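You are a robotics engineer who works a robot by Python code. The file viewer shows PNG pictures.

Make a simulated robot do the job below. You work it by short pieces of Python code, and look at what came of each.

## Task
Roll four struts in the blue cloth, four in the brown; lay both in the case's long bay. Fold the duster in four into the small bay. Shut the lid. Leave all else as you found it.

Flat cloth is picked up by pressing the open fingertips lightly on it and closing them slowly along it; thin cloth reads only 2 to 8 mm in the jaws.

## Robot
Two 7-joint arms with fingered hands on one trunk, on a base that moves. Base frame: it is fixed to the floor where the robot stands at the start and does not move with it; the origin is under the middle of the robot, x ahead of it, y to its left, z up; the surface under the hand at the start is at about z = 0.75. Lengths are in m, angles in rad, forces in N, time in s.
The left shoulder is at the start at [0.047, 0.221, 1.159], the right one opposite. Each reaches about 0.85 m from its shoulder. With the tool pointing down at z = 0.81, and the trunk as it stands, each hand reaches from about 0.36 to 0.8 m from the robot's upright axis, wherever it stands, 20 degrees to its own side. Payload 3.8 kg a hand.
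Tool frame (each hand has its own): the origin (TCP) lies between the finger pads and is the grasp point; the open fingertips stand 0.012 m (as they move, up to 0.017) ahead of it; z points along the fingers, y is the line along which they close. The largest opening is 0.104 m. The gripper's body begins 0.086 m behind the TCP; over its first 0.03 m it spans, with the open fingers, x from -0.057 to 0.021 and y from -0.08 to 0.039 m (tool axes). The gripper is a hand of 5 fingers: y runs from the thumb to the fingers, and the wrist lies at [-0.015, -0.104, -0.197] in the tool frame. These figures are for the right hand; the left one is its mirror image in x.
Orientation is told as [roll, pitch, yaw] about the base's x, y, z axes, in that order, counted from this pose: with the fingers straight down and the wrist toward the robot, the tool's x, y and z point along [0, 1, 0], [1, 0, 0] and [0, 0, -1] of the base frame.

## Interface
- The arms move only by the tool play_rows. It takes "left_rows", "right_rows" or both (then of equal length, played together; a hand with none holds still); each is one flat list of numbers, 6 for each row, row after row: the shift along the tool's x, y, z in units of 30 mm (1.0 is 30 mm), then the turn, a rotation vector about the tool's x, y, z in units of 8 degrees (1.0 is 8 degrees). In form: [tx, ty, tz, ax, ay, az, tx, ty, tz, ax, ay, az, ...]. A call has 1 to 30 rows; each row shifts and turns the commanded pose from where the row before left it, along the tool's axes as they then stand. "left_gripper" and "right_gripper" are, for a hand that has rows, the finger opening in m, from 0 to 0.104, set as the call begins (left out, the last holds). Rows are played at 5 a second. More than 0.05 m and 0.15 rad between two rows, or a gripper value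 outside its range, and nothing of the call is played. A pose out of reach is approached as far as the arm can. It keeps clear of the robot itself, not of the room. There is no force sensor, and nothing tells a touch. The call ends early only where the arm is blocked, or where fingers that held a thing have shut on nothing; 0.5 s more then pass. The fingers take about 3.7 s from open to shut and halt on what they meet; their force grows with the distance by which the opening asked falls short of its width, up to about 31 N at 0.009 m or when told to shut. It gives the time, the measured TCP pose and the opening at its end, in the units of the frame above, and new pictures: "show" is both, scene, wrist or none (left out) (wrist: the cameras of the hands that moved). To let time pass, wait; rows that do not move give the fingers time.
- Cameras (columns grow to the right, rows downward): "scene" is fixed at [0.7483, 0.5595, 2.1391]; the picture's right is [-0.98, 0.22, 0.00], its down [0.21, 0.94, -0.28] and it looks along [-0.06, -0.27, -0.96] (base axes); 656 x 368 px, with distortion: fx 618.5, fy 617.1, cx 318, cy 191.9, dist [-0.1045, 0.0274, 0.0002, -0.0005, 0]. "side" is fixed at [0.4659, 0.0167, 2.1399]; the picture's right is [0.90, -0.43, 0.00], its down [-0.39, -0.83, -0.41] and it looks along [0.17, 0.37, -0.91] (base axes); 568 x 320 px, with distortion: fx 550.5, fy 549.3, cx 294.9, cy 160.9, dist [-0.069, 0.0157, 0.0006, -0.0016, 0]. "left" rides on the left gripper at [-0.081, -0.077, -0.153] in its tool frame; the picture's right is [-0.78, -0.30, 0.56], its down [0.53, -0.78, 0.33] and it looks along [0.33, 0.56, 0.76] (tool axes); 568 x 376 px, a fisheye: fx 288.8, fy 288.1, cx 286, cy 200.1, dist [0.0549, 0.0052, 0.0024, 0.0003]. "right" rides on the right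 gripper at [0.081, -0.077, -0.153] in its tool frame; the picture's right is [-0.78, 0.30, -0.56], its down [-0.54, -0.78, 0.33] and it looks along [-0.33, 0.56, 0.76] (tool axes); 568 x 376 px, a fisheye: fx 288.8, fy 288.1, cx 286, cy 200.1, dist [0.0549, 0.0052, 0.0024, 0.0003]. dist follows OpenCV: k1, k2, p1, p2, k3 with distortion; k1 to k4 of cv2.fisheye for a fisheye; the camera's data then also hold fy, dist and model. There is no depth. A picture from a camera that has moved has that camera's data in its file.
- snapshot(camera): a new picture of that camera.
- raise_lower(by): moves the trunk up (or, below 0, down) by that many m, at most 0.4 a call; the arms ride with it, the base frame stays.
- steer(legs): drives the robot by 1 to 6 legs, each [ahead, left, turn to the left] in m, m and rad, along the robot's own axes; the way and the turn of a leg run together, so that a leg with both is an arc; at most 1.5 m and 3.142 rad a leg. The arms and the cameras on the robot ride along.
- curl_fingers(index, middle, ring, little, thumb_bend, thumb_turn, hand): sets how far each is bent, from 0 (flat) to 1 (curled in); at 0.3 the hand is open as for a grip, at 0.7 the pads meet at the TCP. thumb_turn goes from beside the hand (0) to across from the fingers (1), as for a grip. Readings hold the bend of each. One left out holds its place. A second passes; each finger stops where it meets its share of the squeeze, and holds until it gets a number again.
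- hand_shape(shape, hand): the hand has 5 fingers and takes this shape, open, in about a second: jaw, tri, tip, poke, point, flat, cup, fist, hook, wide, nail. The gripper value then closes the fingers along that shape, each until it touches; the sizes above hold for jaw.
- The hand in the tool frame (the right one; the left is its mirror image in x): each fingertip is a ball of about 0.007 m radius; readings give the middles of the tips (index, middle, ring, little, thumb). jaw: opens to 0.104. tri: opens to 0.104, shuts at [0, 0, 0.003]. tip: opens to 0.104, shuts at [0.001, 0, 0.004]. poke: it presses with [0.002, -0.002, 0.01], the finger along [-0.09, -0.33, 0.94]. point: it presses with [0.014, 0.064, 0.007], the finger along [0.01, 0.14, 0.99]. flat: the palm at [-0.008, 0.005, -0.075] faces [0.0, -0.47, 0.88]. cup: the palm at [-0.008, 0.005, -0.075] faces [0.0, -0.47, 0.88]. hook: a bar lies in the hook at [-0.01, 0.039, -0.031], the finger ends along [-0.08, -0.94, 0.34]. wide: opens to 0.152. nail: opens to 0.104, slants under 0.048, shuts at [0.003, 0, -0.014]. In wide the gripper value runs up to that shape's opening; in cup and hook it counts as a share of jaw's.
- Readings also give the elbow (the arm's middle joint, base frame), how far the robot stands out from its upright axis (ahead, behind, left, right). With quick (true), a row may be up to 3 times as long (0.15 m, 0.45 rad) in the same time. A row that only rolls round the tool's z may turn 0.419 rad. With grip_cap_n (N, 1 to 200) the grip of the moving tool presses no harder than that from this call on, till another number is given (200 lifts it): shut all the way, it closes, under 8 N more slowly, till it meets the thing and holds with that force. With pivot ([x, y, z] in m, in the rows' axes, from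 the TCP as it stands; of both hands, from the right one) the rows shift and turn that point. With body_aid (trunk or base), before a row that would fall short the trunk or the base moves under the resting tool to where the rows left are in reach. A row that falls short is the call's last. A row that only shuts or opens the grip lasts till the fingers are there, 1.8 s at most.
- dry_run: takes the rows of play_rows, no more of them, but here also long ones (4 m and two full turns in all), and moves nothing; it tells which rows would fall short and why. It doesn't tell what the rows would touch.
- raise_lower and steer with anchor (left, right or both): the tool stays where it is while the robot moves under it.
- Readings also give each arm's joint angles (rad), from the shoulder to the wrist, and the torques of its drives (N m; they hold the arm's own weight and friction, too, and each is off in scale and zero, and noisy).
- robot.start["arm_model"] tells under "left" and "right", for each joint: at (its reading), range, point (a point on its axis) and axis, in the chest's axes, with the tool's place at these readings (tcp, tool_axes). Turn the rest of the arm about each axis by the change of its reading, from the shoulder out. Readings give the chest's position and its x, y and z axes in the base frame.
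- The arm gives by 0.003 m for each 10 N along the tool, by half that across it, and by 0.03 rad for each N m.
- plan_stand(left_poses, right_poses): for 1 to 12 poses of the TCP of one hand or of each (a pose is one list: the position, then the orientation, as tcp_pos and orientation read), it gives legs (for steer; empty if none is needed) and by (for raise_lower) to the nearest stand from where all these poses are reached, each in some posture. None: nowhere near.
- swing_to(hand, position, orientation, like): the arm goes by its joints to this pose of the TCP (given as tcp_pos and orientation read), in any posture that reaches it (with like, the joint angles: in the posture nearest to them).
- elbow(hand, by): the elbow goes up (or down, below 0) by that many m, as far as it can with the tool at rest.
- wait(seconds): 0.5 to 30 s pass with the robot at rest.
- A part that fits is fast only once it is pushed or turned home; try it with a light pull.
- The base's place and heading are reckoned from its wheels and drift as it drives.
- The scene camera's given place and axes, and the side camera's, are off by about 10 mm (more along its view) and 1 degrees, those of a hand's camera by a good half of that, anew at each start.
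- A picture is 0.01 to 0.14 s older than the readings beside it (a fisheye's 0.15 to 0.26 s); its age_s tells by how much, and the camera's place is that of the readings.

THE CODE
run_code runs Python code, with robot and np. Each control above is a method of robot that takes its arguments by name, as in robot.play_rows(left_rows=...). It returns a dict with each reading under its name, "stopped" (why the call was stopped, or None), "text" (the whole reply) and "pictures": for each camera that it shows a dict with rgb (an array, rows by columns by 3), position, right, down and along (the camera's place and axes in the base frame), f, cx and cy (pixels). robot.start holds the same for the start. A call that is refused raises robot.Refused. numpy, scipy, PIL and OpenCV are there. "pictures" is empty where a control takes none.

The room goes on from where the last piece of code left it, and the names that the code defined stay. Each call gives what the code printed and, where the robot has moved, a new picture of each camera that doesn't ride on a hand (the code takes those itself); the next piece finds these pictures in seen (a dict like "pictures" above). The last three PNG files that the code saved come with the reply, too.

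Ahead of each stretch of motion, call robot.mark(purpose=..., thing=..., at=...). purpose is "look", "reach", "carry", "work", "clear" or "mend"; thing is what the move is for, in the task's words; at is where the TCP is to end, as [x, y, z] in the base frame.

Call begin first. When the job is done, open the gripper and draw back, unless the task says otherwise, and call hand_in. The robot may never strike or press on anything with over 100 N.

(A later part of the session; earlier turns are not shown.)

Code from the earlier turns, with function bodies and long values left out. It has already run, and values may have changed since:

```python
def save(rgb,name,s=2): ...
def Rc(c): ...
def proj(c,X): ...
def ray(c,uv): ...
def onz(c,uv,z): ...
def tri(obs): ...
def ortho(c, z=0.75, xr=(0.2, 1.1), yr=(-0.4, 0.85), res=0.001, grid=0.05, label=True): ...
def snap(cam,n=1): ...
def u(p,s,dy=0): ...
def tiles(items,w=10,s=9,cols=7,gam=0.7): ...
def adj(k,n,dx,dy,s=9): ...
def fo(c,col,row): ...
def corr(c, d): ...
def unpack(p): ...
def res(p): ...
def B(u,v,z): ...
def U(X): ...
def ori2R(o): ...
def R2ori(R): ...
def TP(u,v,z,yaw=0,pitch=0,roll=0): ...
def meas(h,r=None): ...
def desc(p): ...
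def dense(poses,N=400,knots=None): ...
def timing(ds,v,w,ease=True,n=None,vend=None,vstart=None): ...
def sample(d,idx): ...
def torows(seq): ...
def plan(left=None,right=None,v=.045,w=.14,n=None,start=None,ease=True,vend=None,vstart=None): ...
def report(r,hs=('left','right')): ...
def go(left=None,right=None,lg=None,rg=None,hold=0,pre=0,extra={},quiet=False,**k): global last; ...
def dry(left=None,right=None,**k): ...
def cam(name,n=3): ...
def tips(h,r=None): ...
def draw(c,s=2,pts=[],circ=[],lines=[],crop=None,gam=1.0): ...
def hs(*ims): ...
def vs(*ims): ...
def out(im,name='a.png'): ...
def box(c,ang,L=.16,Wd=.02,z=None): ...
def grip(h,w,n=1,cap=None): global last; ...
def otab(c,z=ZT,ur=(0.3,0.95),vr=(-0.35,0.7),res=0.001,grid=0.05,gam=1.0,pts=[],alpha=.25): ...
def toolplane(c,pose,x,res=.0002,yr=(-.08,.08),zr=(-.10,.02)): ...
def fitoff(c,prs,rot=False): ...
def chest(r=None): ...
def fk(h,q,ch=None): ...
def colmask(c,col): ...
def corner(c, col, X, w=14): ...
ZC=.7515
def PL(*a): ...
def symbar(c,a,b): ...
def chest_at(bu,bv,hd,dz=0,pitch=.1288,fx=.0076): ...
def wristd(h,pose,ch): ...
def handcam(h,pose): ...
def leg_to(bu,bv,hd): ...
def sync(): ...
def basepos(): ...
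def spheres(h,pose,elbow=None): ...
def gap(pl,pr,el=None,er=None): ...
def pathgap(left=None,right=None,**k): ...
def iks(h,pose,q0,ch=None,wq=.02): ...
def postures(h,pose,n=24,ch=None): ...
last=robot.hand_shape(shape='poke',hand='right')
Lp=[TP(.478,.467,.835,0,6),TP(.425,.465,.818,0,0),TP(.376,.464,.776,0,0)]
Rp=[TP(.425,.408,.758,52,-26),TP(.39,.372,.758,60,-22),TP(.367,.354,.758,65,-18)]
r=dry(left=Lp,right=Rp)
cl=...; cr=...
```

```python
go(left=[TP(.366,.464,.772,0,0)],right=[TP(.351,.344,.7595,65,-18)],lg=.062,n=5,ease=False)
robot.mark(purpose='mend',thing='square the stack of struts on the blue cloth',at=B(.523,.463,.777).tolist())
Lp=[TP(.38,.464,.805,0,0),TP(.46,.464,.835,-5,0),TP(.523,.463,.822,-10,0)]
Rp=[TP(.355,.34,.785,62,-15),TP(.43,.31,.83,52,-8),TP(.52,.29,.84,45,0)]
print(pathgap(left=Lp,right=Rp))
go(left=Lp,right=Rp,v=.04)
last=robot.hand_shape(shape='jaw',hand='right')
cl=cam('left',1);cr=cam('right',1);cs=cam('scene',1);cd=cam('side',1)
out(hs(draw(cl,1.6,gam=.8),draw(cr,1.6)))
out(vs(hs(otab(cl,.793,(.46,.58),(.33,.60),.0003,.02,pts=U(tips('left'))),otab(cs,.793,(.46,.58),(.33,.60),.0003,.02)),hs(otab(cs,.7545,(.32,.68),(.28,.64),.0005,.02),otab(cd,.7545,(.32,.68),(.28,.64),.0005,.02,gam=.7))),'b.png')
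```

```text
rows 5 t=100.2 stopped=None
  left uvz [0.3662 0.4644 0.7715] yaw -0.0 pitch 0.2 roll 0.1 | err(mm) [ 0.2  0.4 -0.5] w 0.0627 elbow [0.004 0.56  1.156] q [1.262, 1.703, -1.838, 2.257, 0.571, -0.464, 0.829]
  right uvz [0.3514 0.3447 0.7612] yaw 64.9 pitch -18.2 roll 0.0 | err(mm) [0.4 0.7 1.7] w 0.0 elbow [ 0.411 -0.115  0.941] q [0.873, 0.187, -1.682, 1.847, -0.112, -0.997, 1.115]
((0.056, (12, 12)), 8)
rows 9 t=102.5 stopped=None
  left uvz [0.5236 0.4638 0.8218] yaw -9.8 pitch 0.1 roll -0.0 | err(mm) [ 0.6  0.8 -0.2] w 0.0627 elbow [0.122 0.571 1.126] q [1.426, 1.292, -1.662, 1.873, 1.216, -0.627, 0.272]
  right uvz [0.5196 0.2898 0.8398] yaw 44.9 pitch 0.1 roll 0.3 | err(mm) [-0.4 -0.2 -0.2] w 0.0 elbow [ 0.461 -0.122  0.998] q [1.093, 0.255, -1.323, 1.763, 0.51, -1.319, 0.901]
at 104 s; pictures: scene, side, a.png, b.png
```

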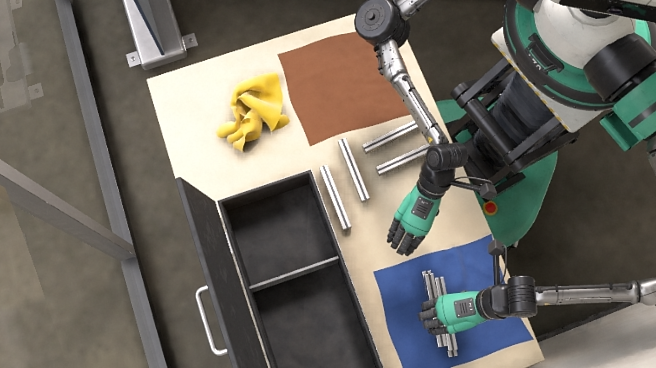

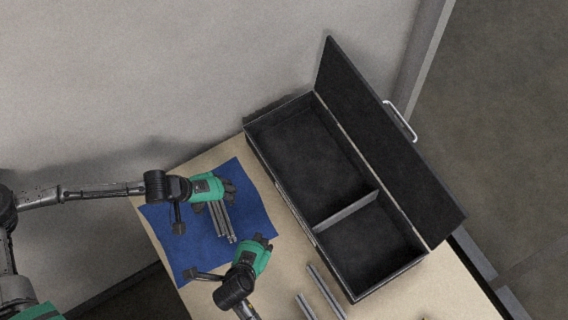

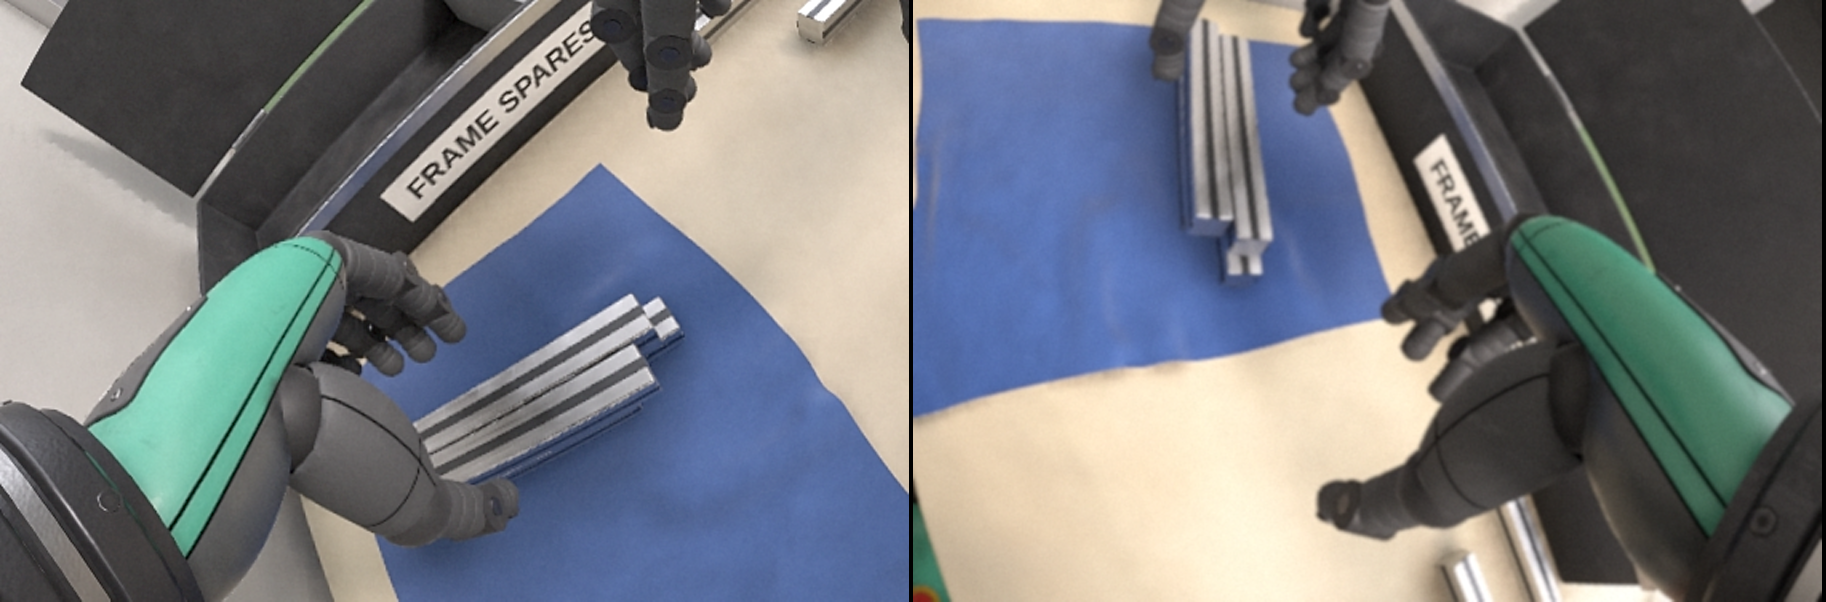

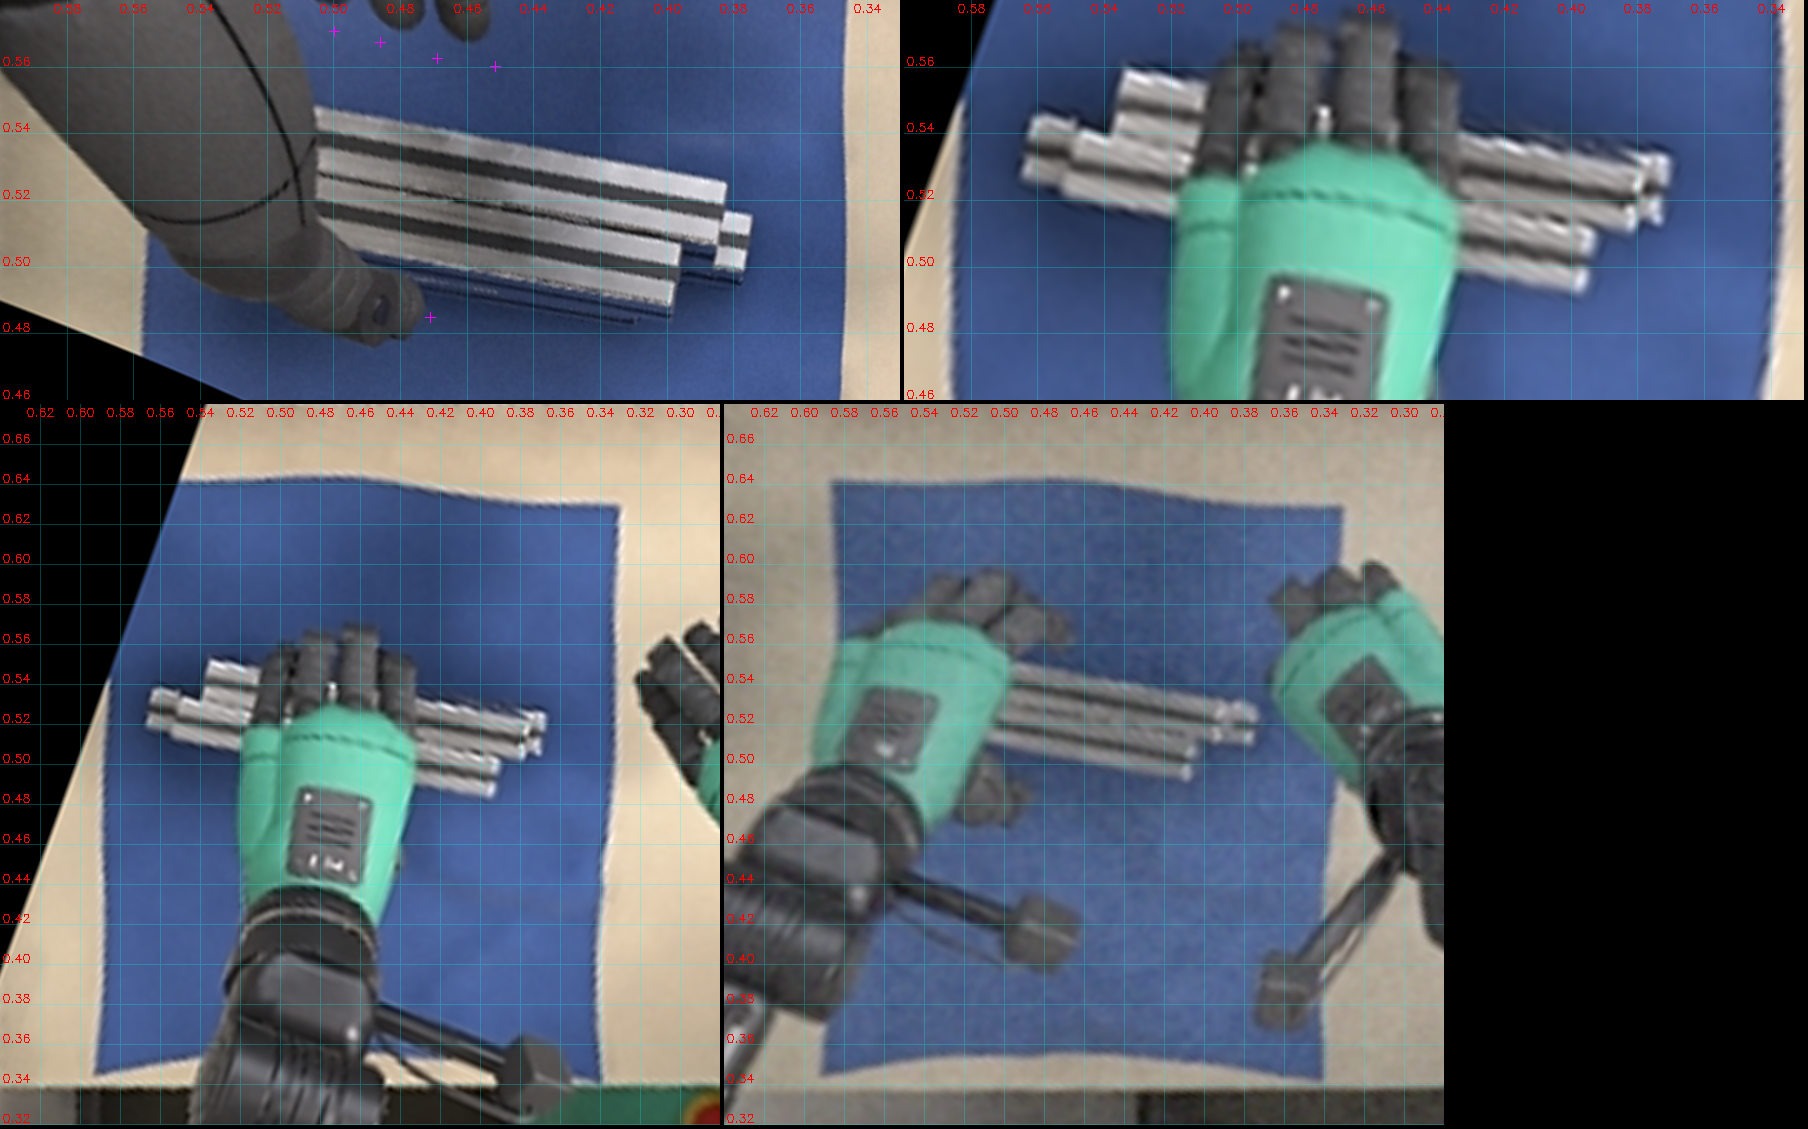

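```python
go(left=[TP(.523,.463,.775,-10,0)],v=.025,quiet=True)
grip('left',.038)
go(left=[TP(.497,.458,.7755,-1,0)],v=.012)
grip('left',.056)
robot.mark(purpose='reach',thing='far corners of the blue cloth',at=B(.607,.565,.76).tolist())
Lp=[TP(.497,.458,.812,-1,0),TP(.54,.51,.825,0,0),TP(.606,.563,.778,0,2)]
Rp=[TP(.54,.305,.83,43,0),TP(.575,.335,.81,40,0),TP(.603,.358,.778,35,2)]
print(pathgap(left=Lp,right=Rp))
go(left=Lp,right=Rp,lg=.044,rg=.044,n=11)
cl=cam('left',1);cr=cam('right',1);cs=cam('scene',1);cd=cam('side',1)
out(hs(draw(cl,1.6,gam=.8),draw(cr,1.6)))
out(vs(hs(otab(cl,ZC,(.46,.68),(.30,.64),.0004,.02,pts=U(tips('left'))),otab(cr,ZC,(.46,.68),(.30,.64),.0004,.02,pts=U(tips('right')))),hs(otab(cs,.793,(.46,.68),(.30,.64),.0004,.02),otab(cd,.793,(.46,.68),(.30,.64),.0004,.02,gam=.7))),'b.png')
print(U(tips('left')),U(tips('right')),last['left_joint torques'],last['right_joint torques'])
```

```text
t=108.1 stopped=None
  left uvz [0.5232 0.4636 0.7747] yaw -9.8 pitch 0.1 roll -0.0 | err(mm) [ 0.2  0.6 -0.3] w 0.0384 elbow [0.133 0.568 1.111] q [1.337, 1.236, -1.684, 1.796, 1.133, -0.529, 0.312]
  tips [[-0.0061, 0.0264, 0.0039], [0.0111, 0.0254, 0.0047], [0.0283, 0.0256, -0.0008], [0.0427, 0.0275, -0.0123], [0.0005, -0.0279, 0.0031]] bend [0.55, 0.55, 0.56, 0.56, 0.55, 1.0]
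rows 3 t=109.2 stopped=None
  left uvz [0.498  0.4586 0.7752] yaw -1.2 pitch 0.0 roll 0.0 | err(mm) [ 1.   0.6 -0.3] w 0.0366 elbow [0.111 0.57  1.112] q [1.272, 1.309, -1.649, 1.937, 0.841, -0.593, 0.689]
t=110.1 stopped=None
  left uvz [0.4978 0.4588 0.7749] yaw -1.2 pitch 0.0 roll 0.0 | err(mm) [ 0.8  0.8 -0.6] w 0.0567 elbow [0.111 0.57  1.112] q [1.272, 1.307, -1.651, 1.936, 0.843, -0.593, 0.686]
  tips [[-0.0063, 0.0354, 0.0041], [0.0103, 0.0352, 0.0042], [0.0276, 0.0349, 0.0003], [0.0412, 0.0381, -0.0115], [0.0003, -0.0374, 0.0024]] bend [0.48, 0.48, 0.48, 0.48, 0.48, 1.0]
((0.015, (12, 12)), 2)
rows 11 t=113.0 stopped=None
  left uvz [0.6067 0.5638 0.7771] yaw -0.0 pitch 2.1 roll -0.1 | err(mm) [ 0.7  0.8 -0.9] w 0.0435 elbow [0.202 0.547 1.096] q [1.36, 0.981, -1.602, 1.232, 1.504, -0.604, -0.017]
  right uvz [0.6029 0.3583 0.7776] yaw 35.1 pitch 1.9 roll 0.0 | err(mm) [-0.1  0.3 -0.4] w 0.0429 elbow [ 0.448 -0.026  1.023] q [1.194, -0.073, -1.415, 1.058, 0.562, -1.07, 0.923]
[[0.6354 0.5577 0.7722]
 [0.6351 0.5753 0.7722]
 [0.6364 0.5917 0.7753]
 [0.6394 0.6057 0.7877]
 [0.5762 0.5632 0.7754]] [[0.6235 0.3798 0.7721]
 [0.6324 0.3654 0.7726]
 [0.6438 0.3524 0.7766]
 [0.653  0.3429 0.7882]
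 [0.5788 0.341  0.776 ]] [13.97, 2.71, 7.51, 1.08, 0.0, 0.83, -0.13] [14.76, -3.37, 5.84, 4.14, -0.71, 0.44, 0.33]
at 113 s; pictures: scene, side, a.png, b.png
```

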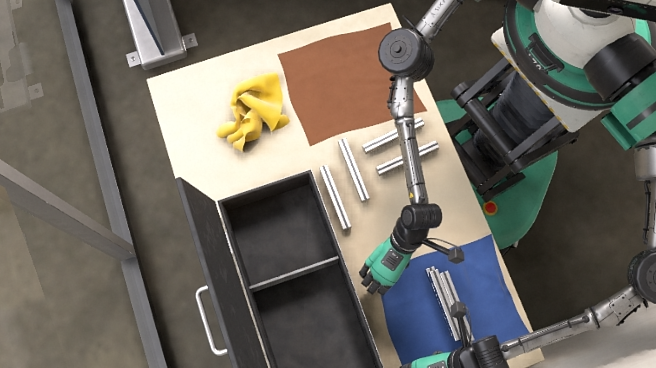

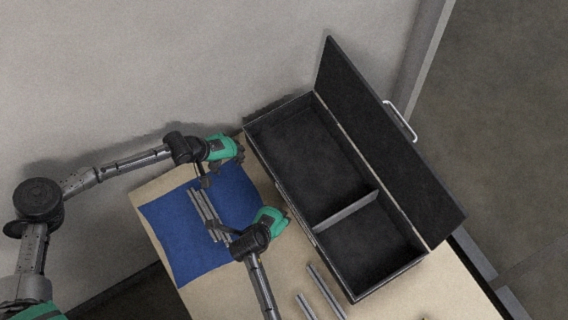

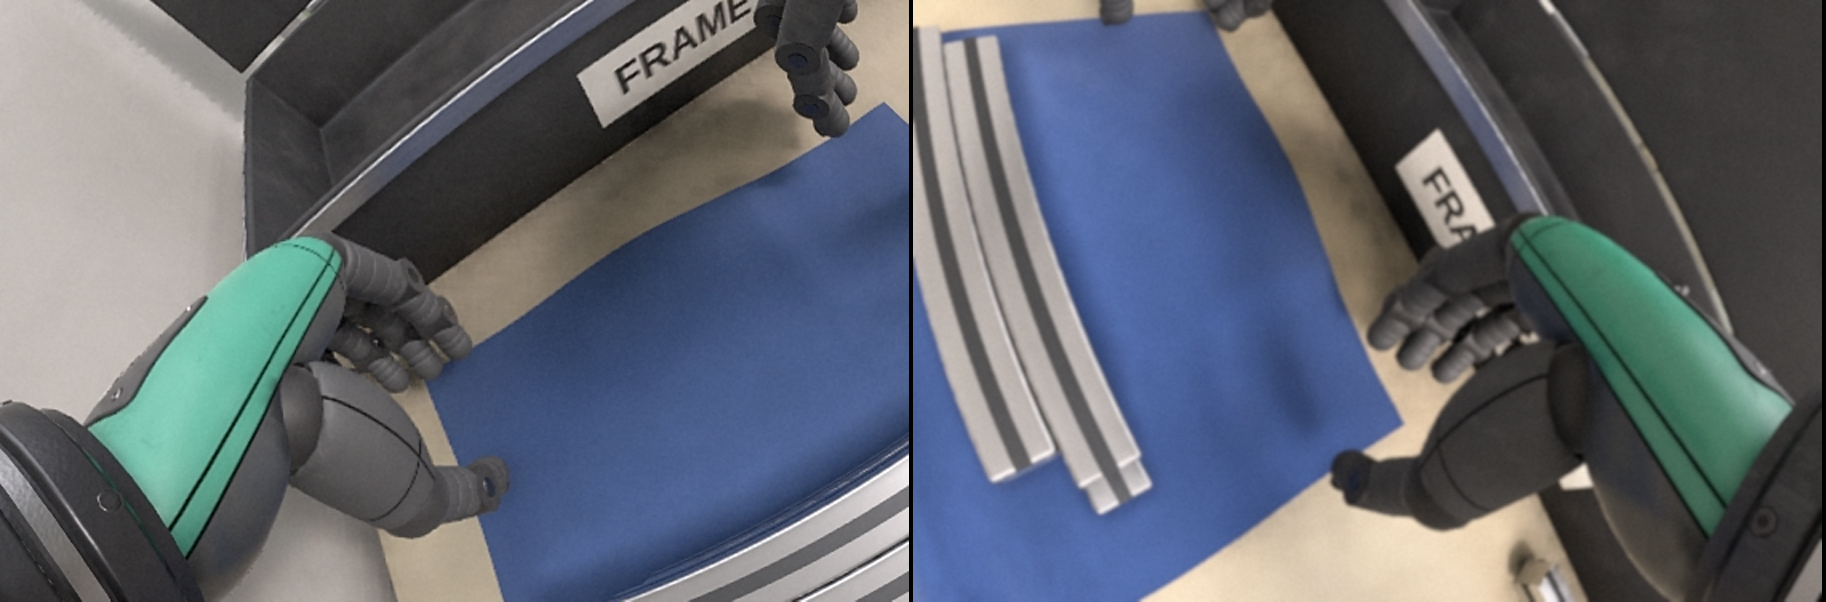

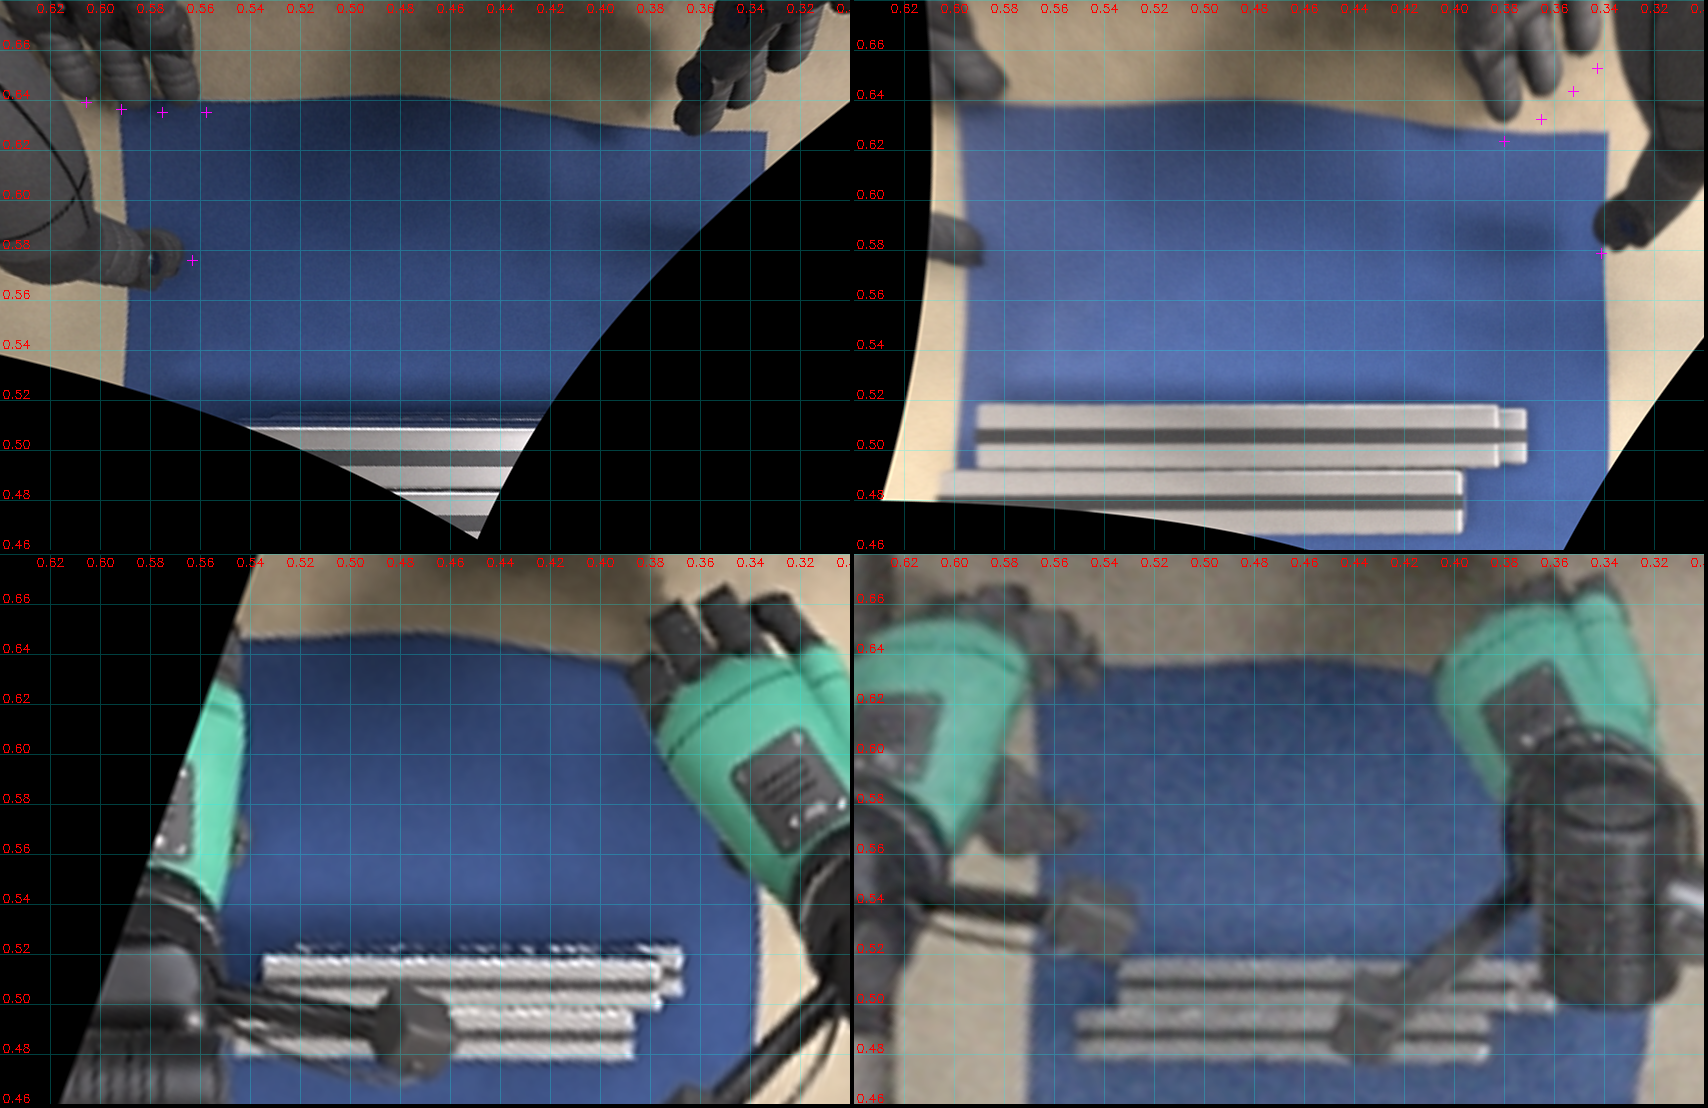

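```python
go(left=[TP(.603,.563,.759,0,.5)],right=[TP(.593,.366,.759,28,.5)],v=.009)
print(U(tips('left')),U(tips('right')),last['left_joint torques'],last['right_joint torques'])
robot.mark(purpose='work',thing='roll the far flap of the blue cloth over the struts',at=B(.47,.563,.80).tolist())
go(left=[TP(.586,.563,.759,0,.5)],right=[TP(.578,.358,.759,28,.5)],lg=0.,rg=0.,n=9,ease=False,extra={'grip_cap_n':20})
print(last['left_fingertips'],last['right_fingertips'])
go(left=[TP(.585,.563,.782,0,0)],right=[TP(.577,.358,.782,28,0)],v=.008)
cl=cam('left',1);cr=cam('right',1)
out(hs(draw(cl,1.6,gam=.8),draw(cr,1.6)))
```

```text
rows 3 t=114.1 stopped=None
  left uvz [0.6043 0.563  0.7602] yaw -0.0 pitch 0.2 roll -0.1 | err(mm) [1.3 0.  1.2] w 0.0438 elbow [0.2   0.546 1.088] q [1.318, 0.981, -1.602, 1.225, 1.501, -0.529, -0.023]
  right uvz [0.5929 0.3656 0.7605] yaw 28.0 pitch 0.3 roll 0.0 | err(mm) [-0.1 -0.4  1.5] w 0.0432 elbow [ 0.44  -0.012  1.023] q [1.197, -0.129, -1.506, 1.007, 0.497, -1.084, 1.14]
[[0.6331 0.5569 0.7563]
 [0.6323 0.5738 0.7561]
 [0.6341 0.5909 0.7595]
 [0.6366 0.605  0.7719]
 [0.5739 0.5625 0.7575]] [[0.6161 0.3845 0.7559]
 [0.6232 0.369  0.7563]
 [0.6328 0.3547 0.7603]
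 [0.6405 0.344  0.772 ]
 [0.567  0.3515 0.758 ]] [11.33, 2.76, 5.44, 1.05, -0.09, 0.31, 0.0] [12.83, -3.83, 4.4, 3.59, -0.43, 0.07, 0.35]
rows 9 t=116.4 stopped=None
  left uvz [0.5878 0.5626 0.7616] yaw -0.0 pitch 0.2 roll -0.2 | err(mm) [ 1.8 -0.4  2.6] w 0.0 elbow [0.184 0.553 1.092] q [1.311, 1.042, -1.606, 1.306, 1.468, -0.522, 0.014]
  right uvz [0.5773 0.3585 0.7609] yaw 28.0 pitch 0.4 roll 0.1 | err(mm) [-0.7  0.5  1.9] w 0.0 elbow [ 0.443 -0.023  1.017] q [1.183, -0.086, -1.513, 1.112, 0.475, -1.131, 1.18]
[[-0.007, 0.0048, 0.0052], [0.011, 0.0046, 0.0055], [0.0279, 0.0005, -0.0002], [0.0427, 0.0026, -0.0115], [-0.0012, -0.0078, 0.0043]] [[0.0079, 0.0048, 0.0045], [-0.0104, 0.0052, 0.0031], [-0.0284, -0.0006, 0.0008], [-0.0418, 0.0023, -0.0123], [-0.0002, -0.0068, 0.0035]]
rows 3 t=117.6 stopped=None
  left uvz [0.5861 0.5626 0.7807] yaw -0.1 pitch -0.1 roll 0.0 | err(mm) [ 1.1 -0.4 -1.3] w 0.0 elbow [0.175 0.557 1.1  ] q [1.337, 1.08, -1.592, 1.367, 1.436, -0.555, 0.049]
  right uvz [0.5759 0.3589 0.7811] yaw 28.0 pitch -0.2 roll 0.1 | err(mm) [-1.1  0.9 -0.9] w 0.0 elbow [ 0.449 -0.028  1.022] q [1.203, -0.065, -1.492, 1.178, 0.475, -1.18, 1.183]
at 118 s; pictures: scene, side, a.png
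```

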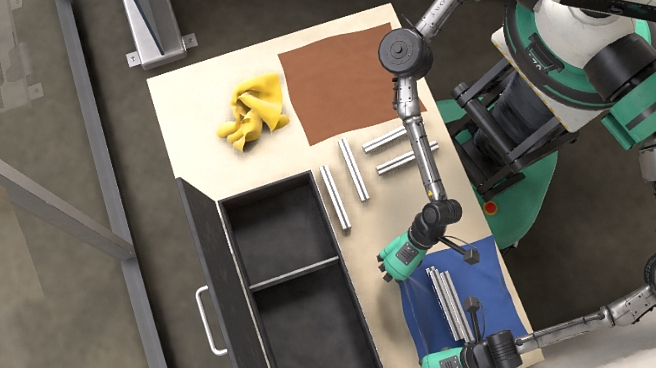

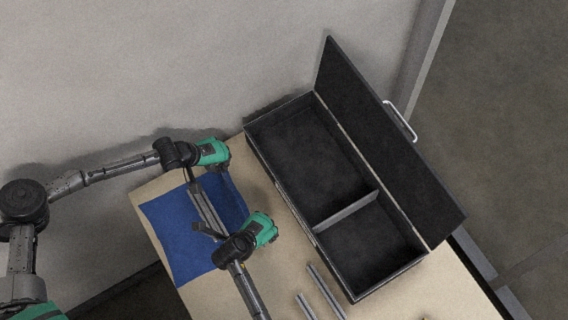

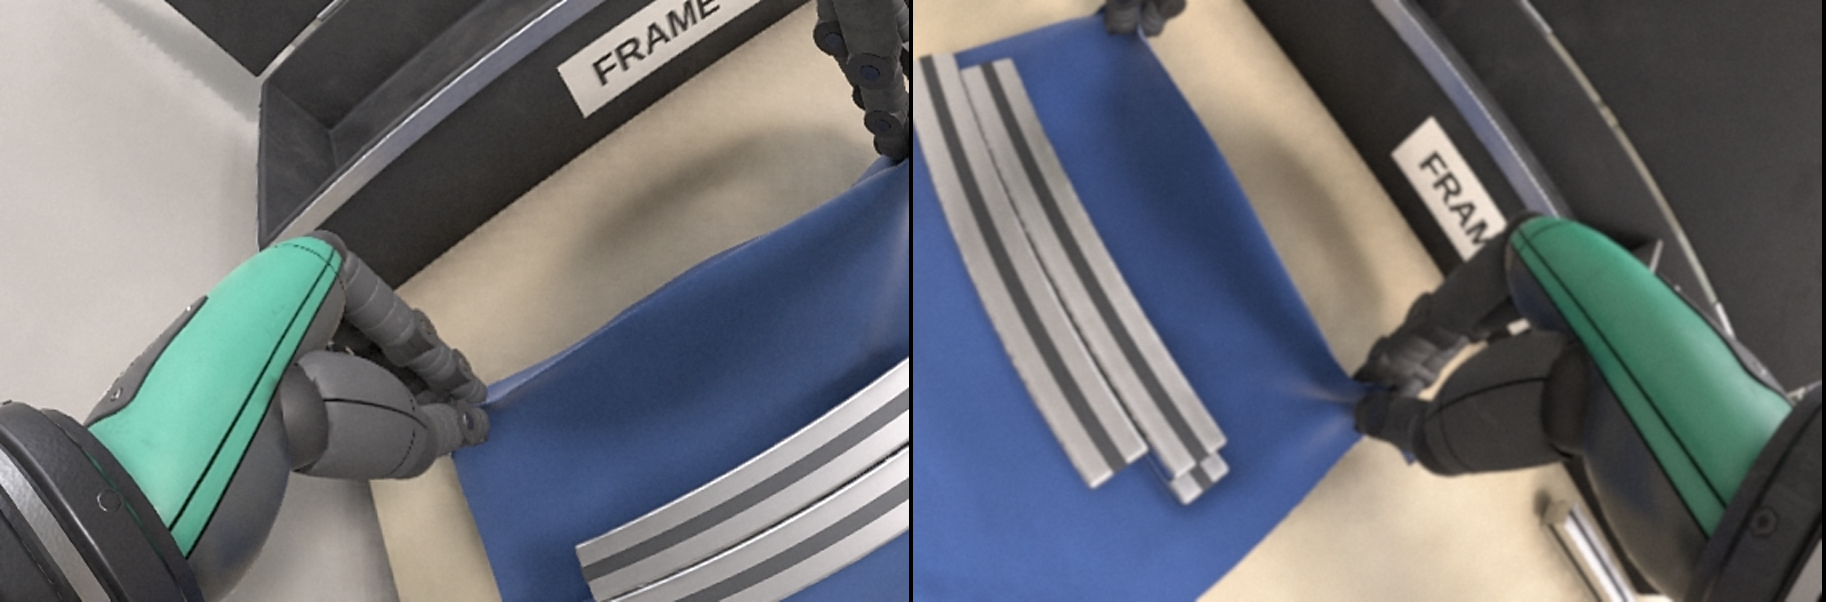

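```python
Lp=[TP(.560,.565,.813,0,-4),TP(.522,.567,.826,0,-10),TP(.488,.568,.817,0,-16)]
Rp=[TP(.556,.356,.813,30,-4),TP(.522,.353,.826,33,-10),TP(.488,.351,.817,36,-16)]
print(pathgap(left=Lp,right=Rp))
go(left=Lp,right=Rp,v=.022)
cl=cam('left',1);cr=cam('right',1);cs=cam('scene',1);cd=cam('side',1)
out(hs(draw(cl,1.6,gam=.8),draw(cr,1.6)))
out(hs(draw(cs,5,crop=(370,220,550,368)),draw(cd,5,crop=(125,140,295,290),gam=.7)),'b.png')
```

```text
((0.044, (12, 12)), 0)
rows 7 t=119.5 stopped=None
  left uvz [0.4899 0.5661 0.8168] yaw -0.2 pitch -16.1 roll -0.2 | err(mm) [ 1.9 -1.9 -0.2] w 0.0 elbow [0.048 0.57  1.14 ] q [1.204, 1.539, -1.604, 1.834, 1.105, -0.147, 0.332]
  right uvz [0.4872 0.353  0.8179] yaw 35.9 pitch -16.3 roll 0.1 | err(mm) [-0.8  2.   0.9] w 0.0 elbow [ 0.457 -0.067  1.011] q [1.176, 0.072, -1.653, 1.676, 0.117, -1.312, 1.445]
at 120 s; pictures: scene, side, a.png, b.png
```

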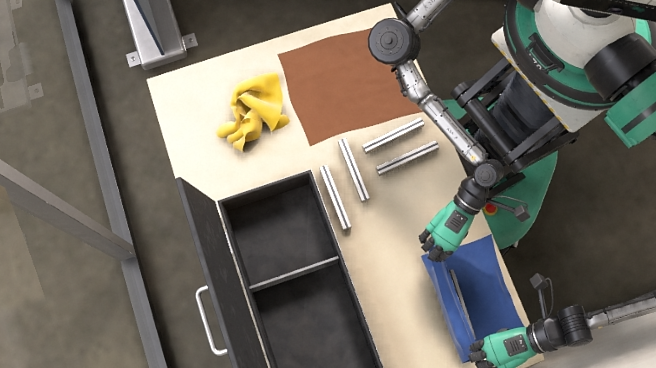

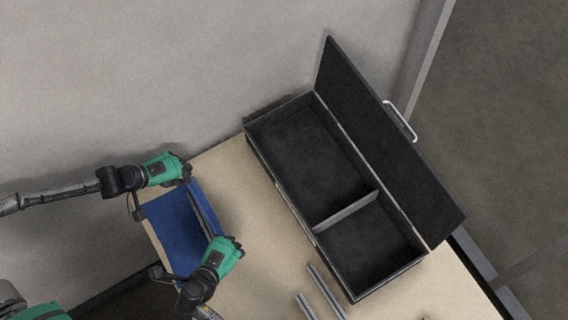

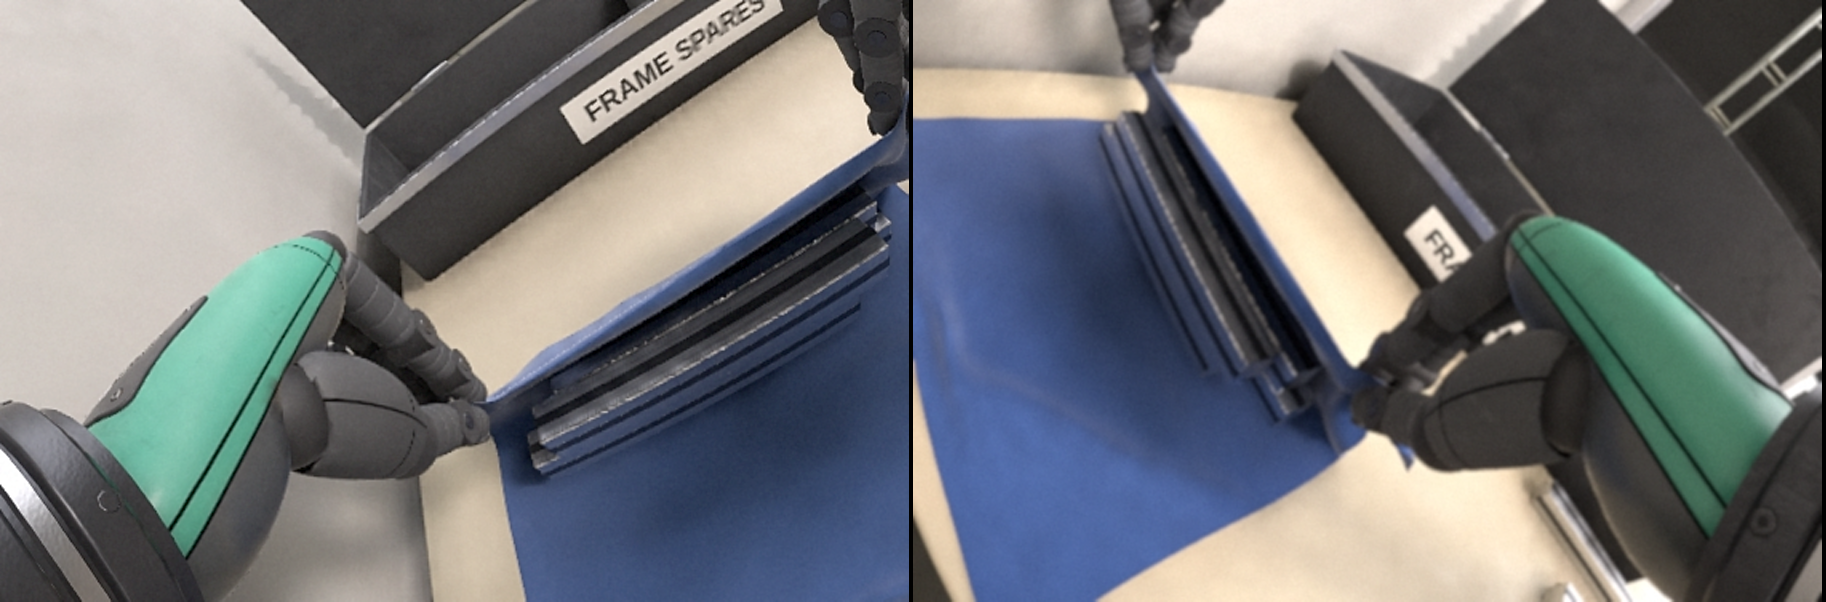

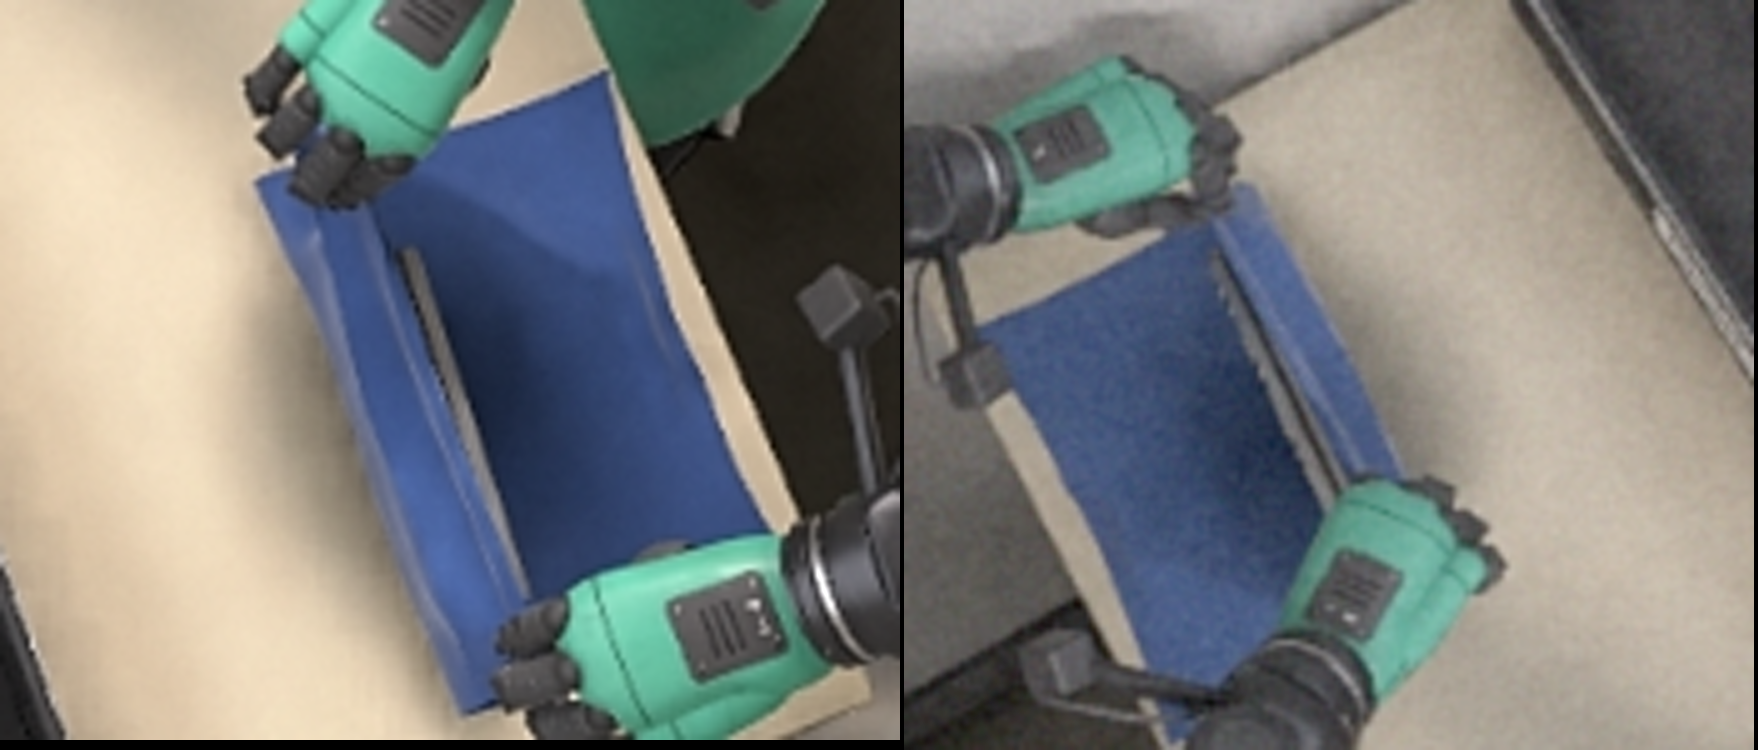

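```python
out(vs(hs(otab(cs,.793,(.42,.56),(.31,.62),.0004,.02,gam=.7),otab(cd,.793,(.42,.56),(.31,.62),.0004,.02,gam=.6)),hs(otab(cl,ZC,(.42,.56),(.31,.62),.0004,.02,gam=.6),otab(cr,ZC,(.42,.56),(.31,.62),.0004,.02,gam=.6))),'b.png')
out(hs(draw(cl,4,gam=.55,crop=(290,170,450,320)),draw(cr,4,gam=.55,crop=(90,30,320,300))))
```

```text
at 120 s; pictures: b.png, a.png
```

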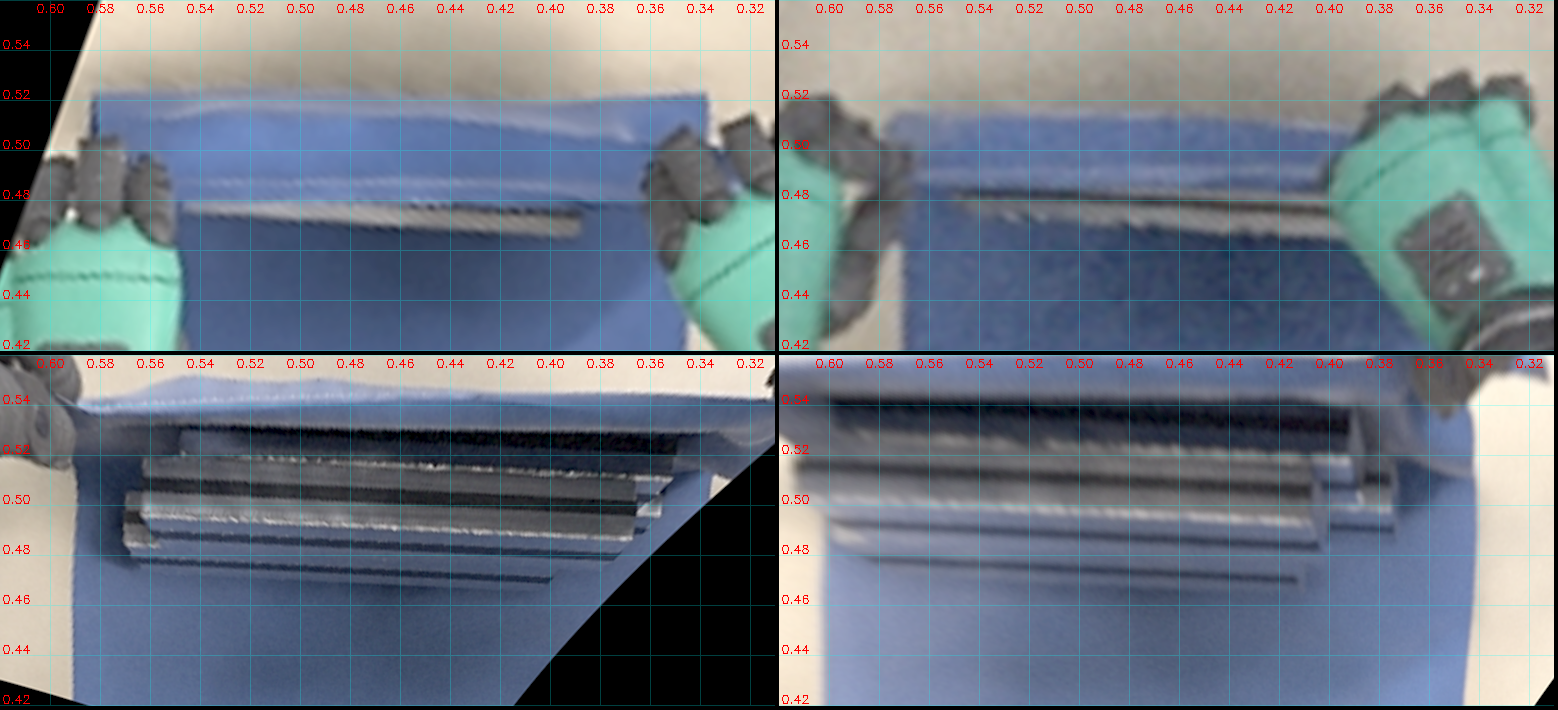

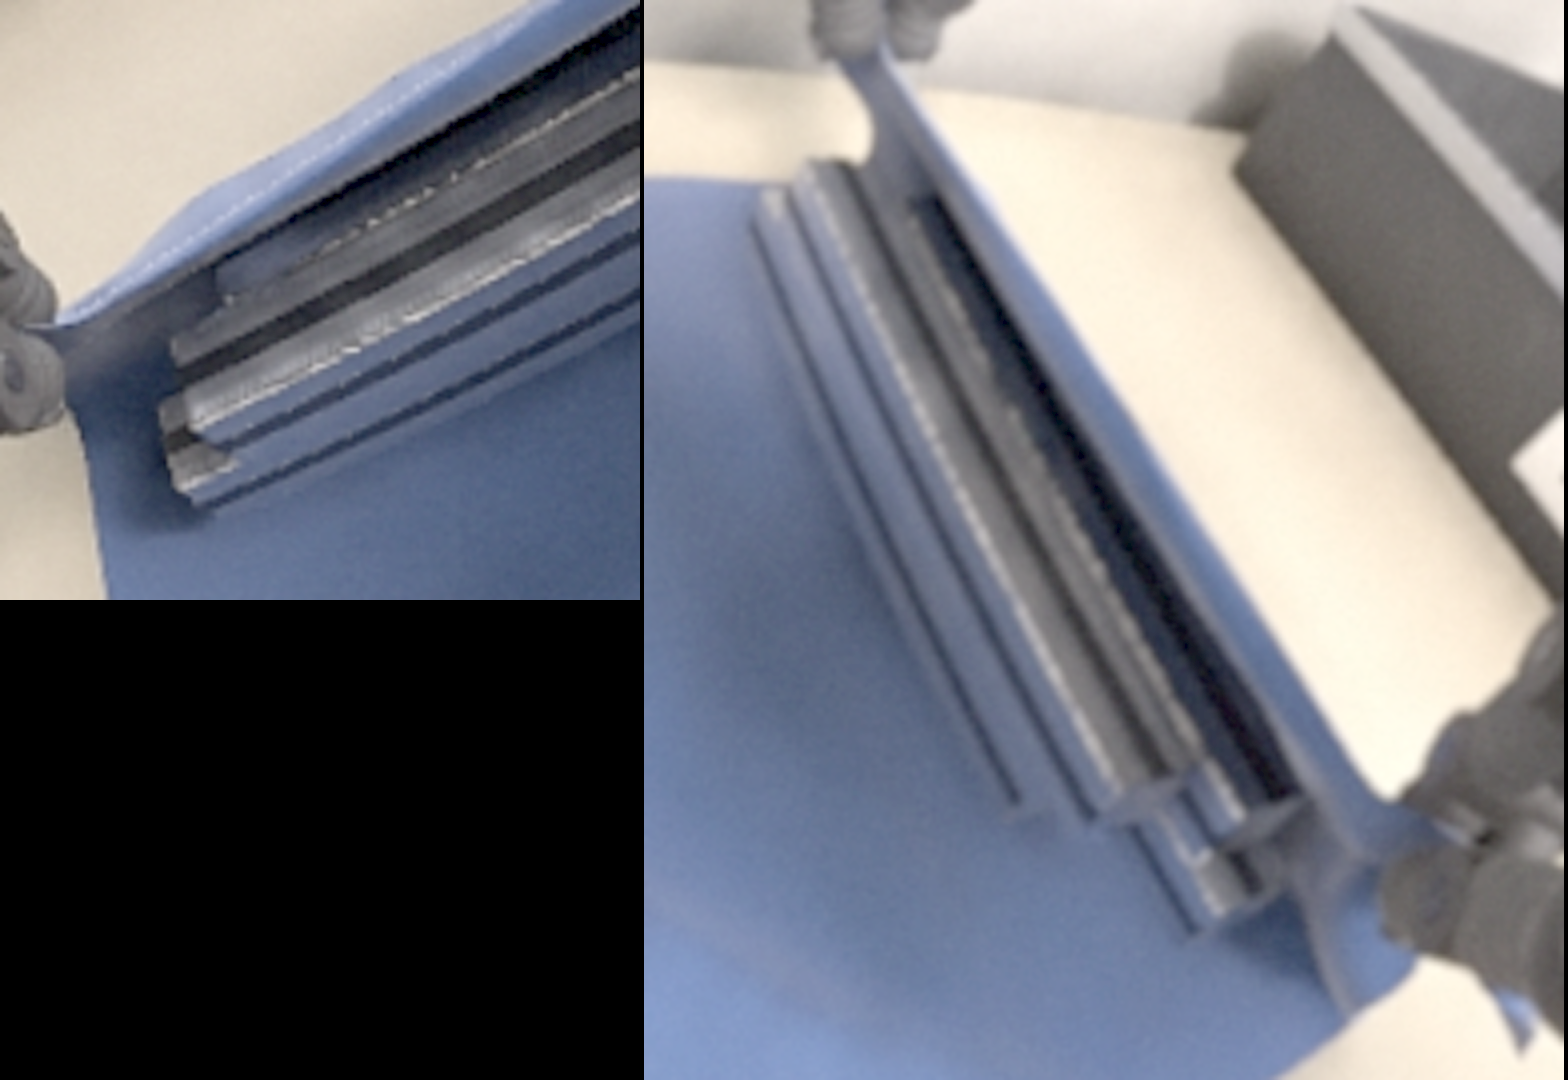

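```python
go(left=[TP(.479,.564,.802,0,-16)],right=[TP(.477,.355,.802,36,-16)],v=.01,quiet=True)
grip_=go(left=[TP(.474,.564,.800,0,-14)],right=[TP(.472,.355,.800,36,-14)],lg=.022,rg=.022,n=4,ease=False,quiet=True)
go(left=[TP(.452,.564,.795,0,-10),TP(.425,.565,.790,0,-5)],right=[TP(.450,.355,.795,36,-10),TP(.423,.357,.790,36,-5)],v=.014)
cl=cam('left',1);cr=cam('right',1);cs=cam('scene',1);cd=cam('side',1)
out(hs(draw(cl,1.6,gam=.8),draw(cr,1.6)))
out(hs(draw(cs,5,crop=(370,220,550,368)),draw(cd,5,crop=(125,140,295,290),gam=.7)),'b.png')
```

```text
rows 4 t=125.4 stopped=None
  left uvz [0.4248 0.565  0.7895] yaw -0.0 pitch -4.9 roll -0.2 | err(mm) [-0.2 -0.  -0.5] w 0.0225 elbow [0.025 0.566 1.152] q [1.157, 1.628, -1.6, 1.908, 1.283, -0.297, 0.147]
  right uvz [0.4225 0.3569 0.7906] yaw 35.9 pitch -4.9 roll 0.2 | err(mm) [-0.5 -0.1  0.6] w 0.0249 elbow [ 0.434 -0.04   0.992] q [1.091, -0.037, -1.623, 1.627, 0.248, -1.414, 1.382]
at 125 s; pictures: scene, side, a.png, b.png
```

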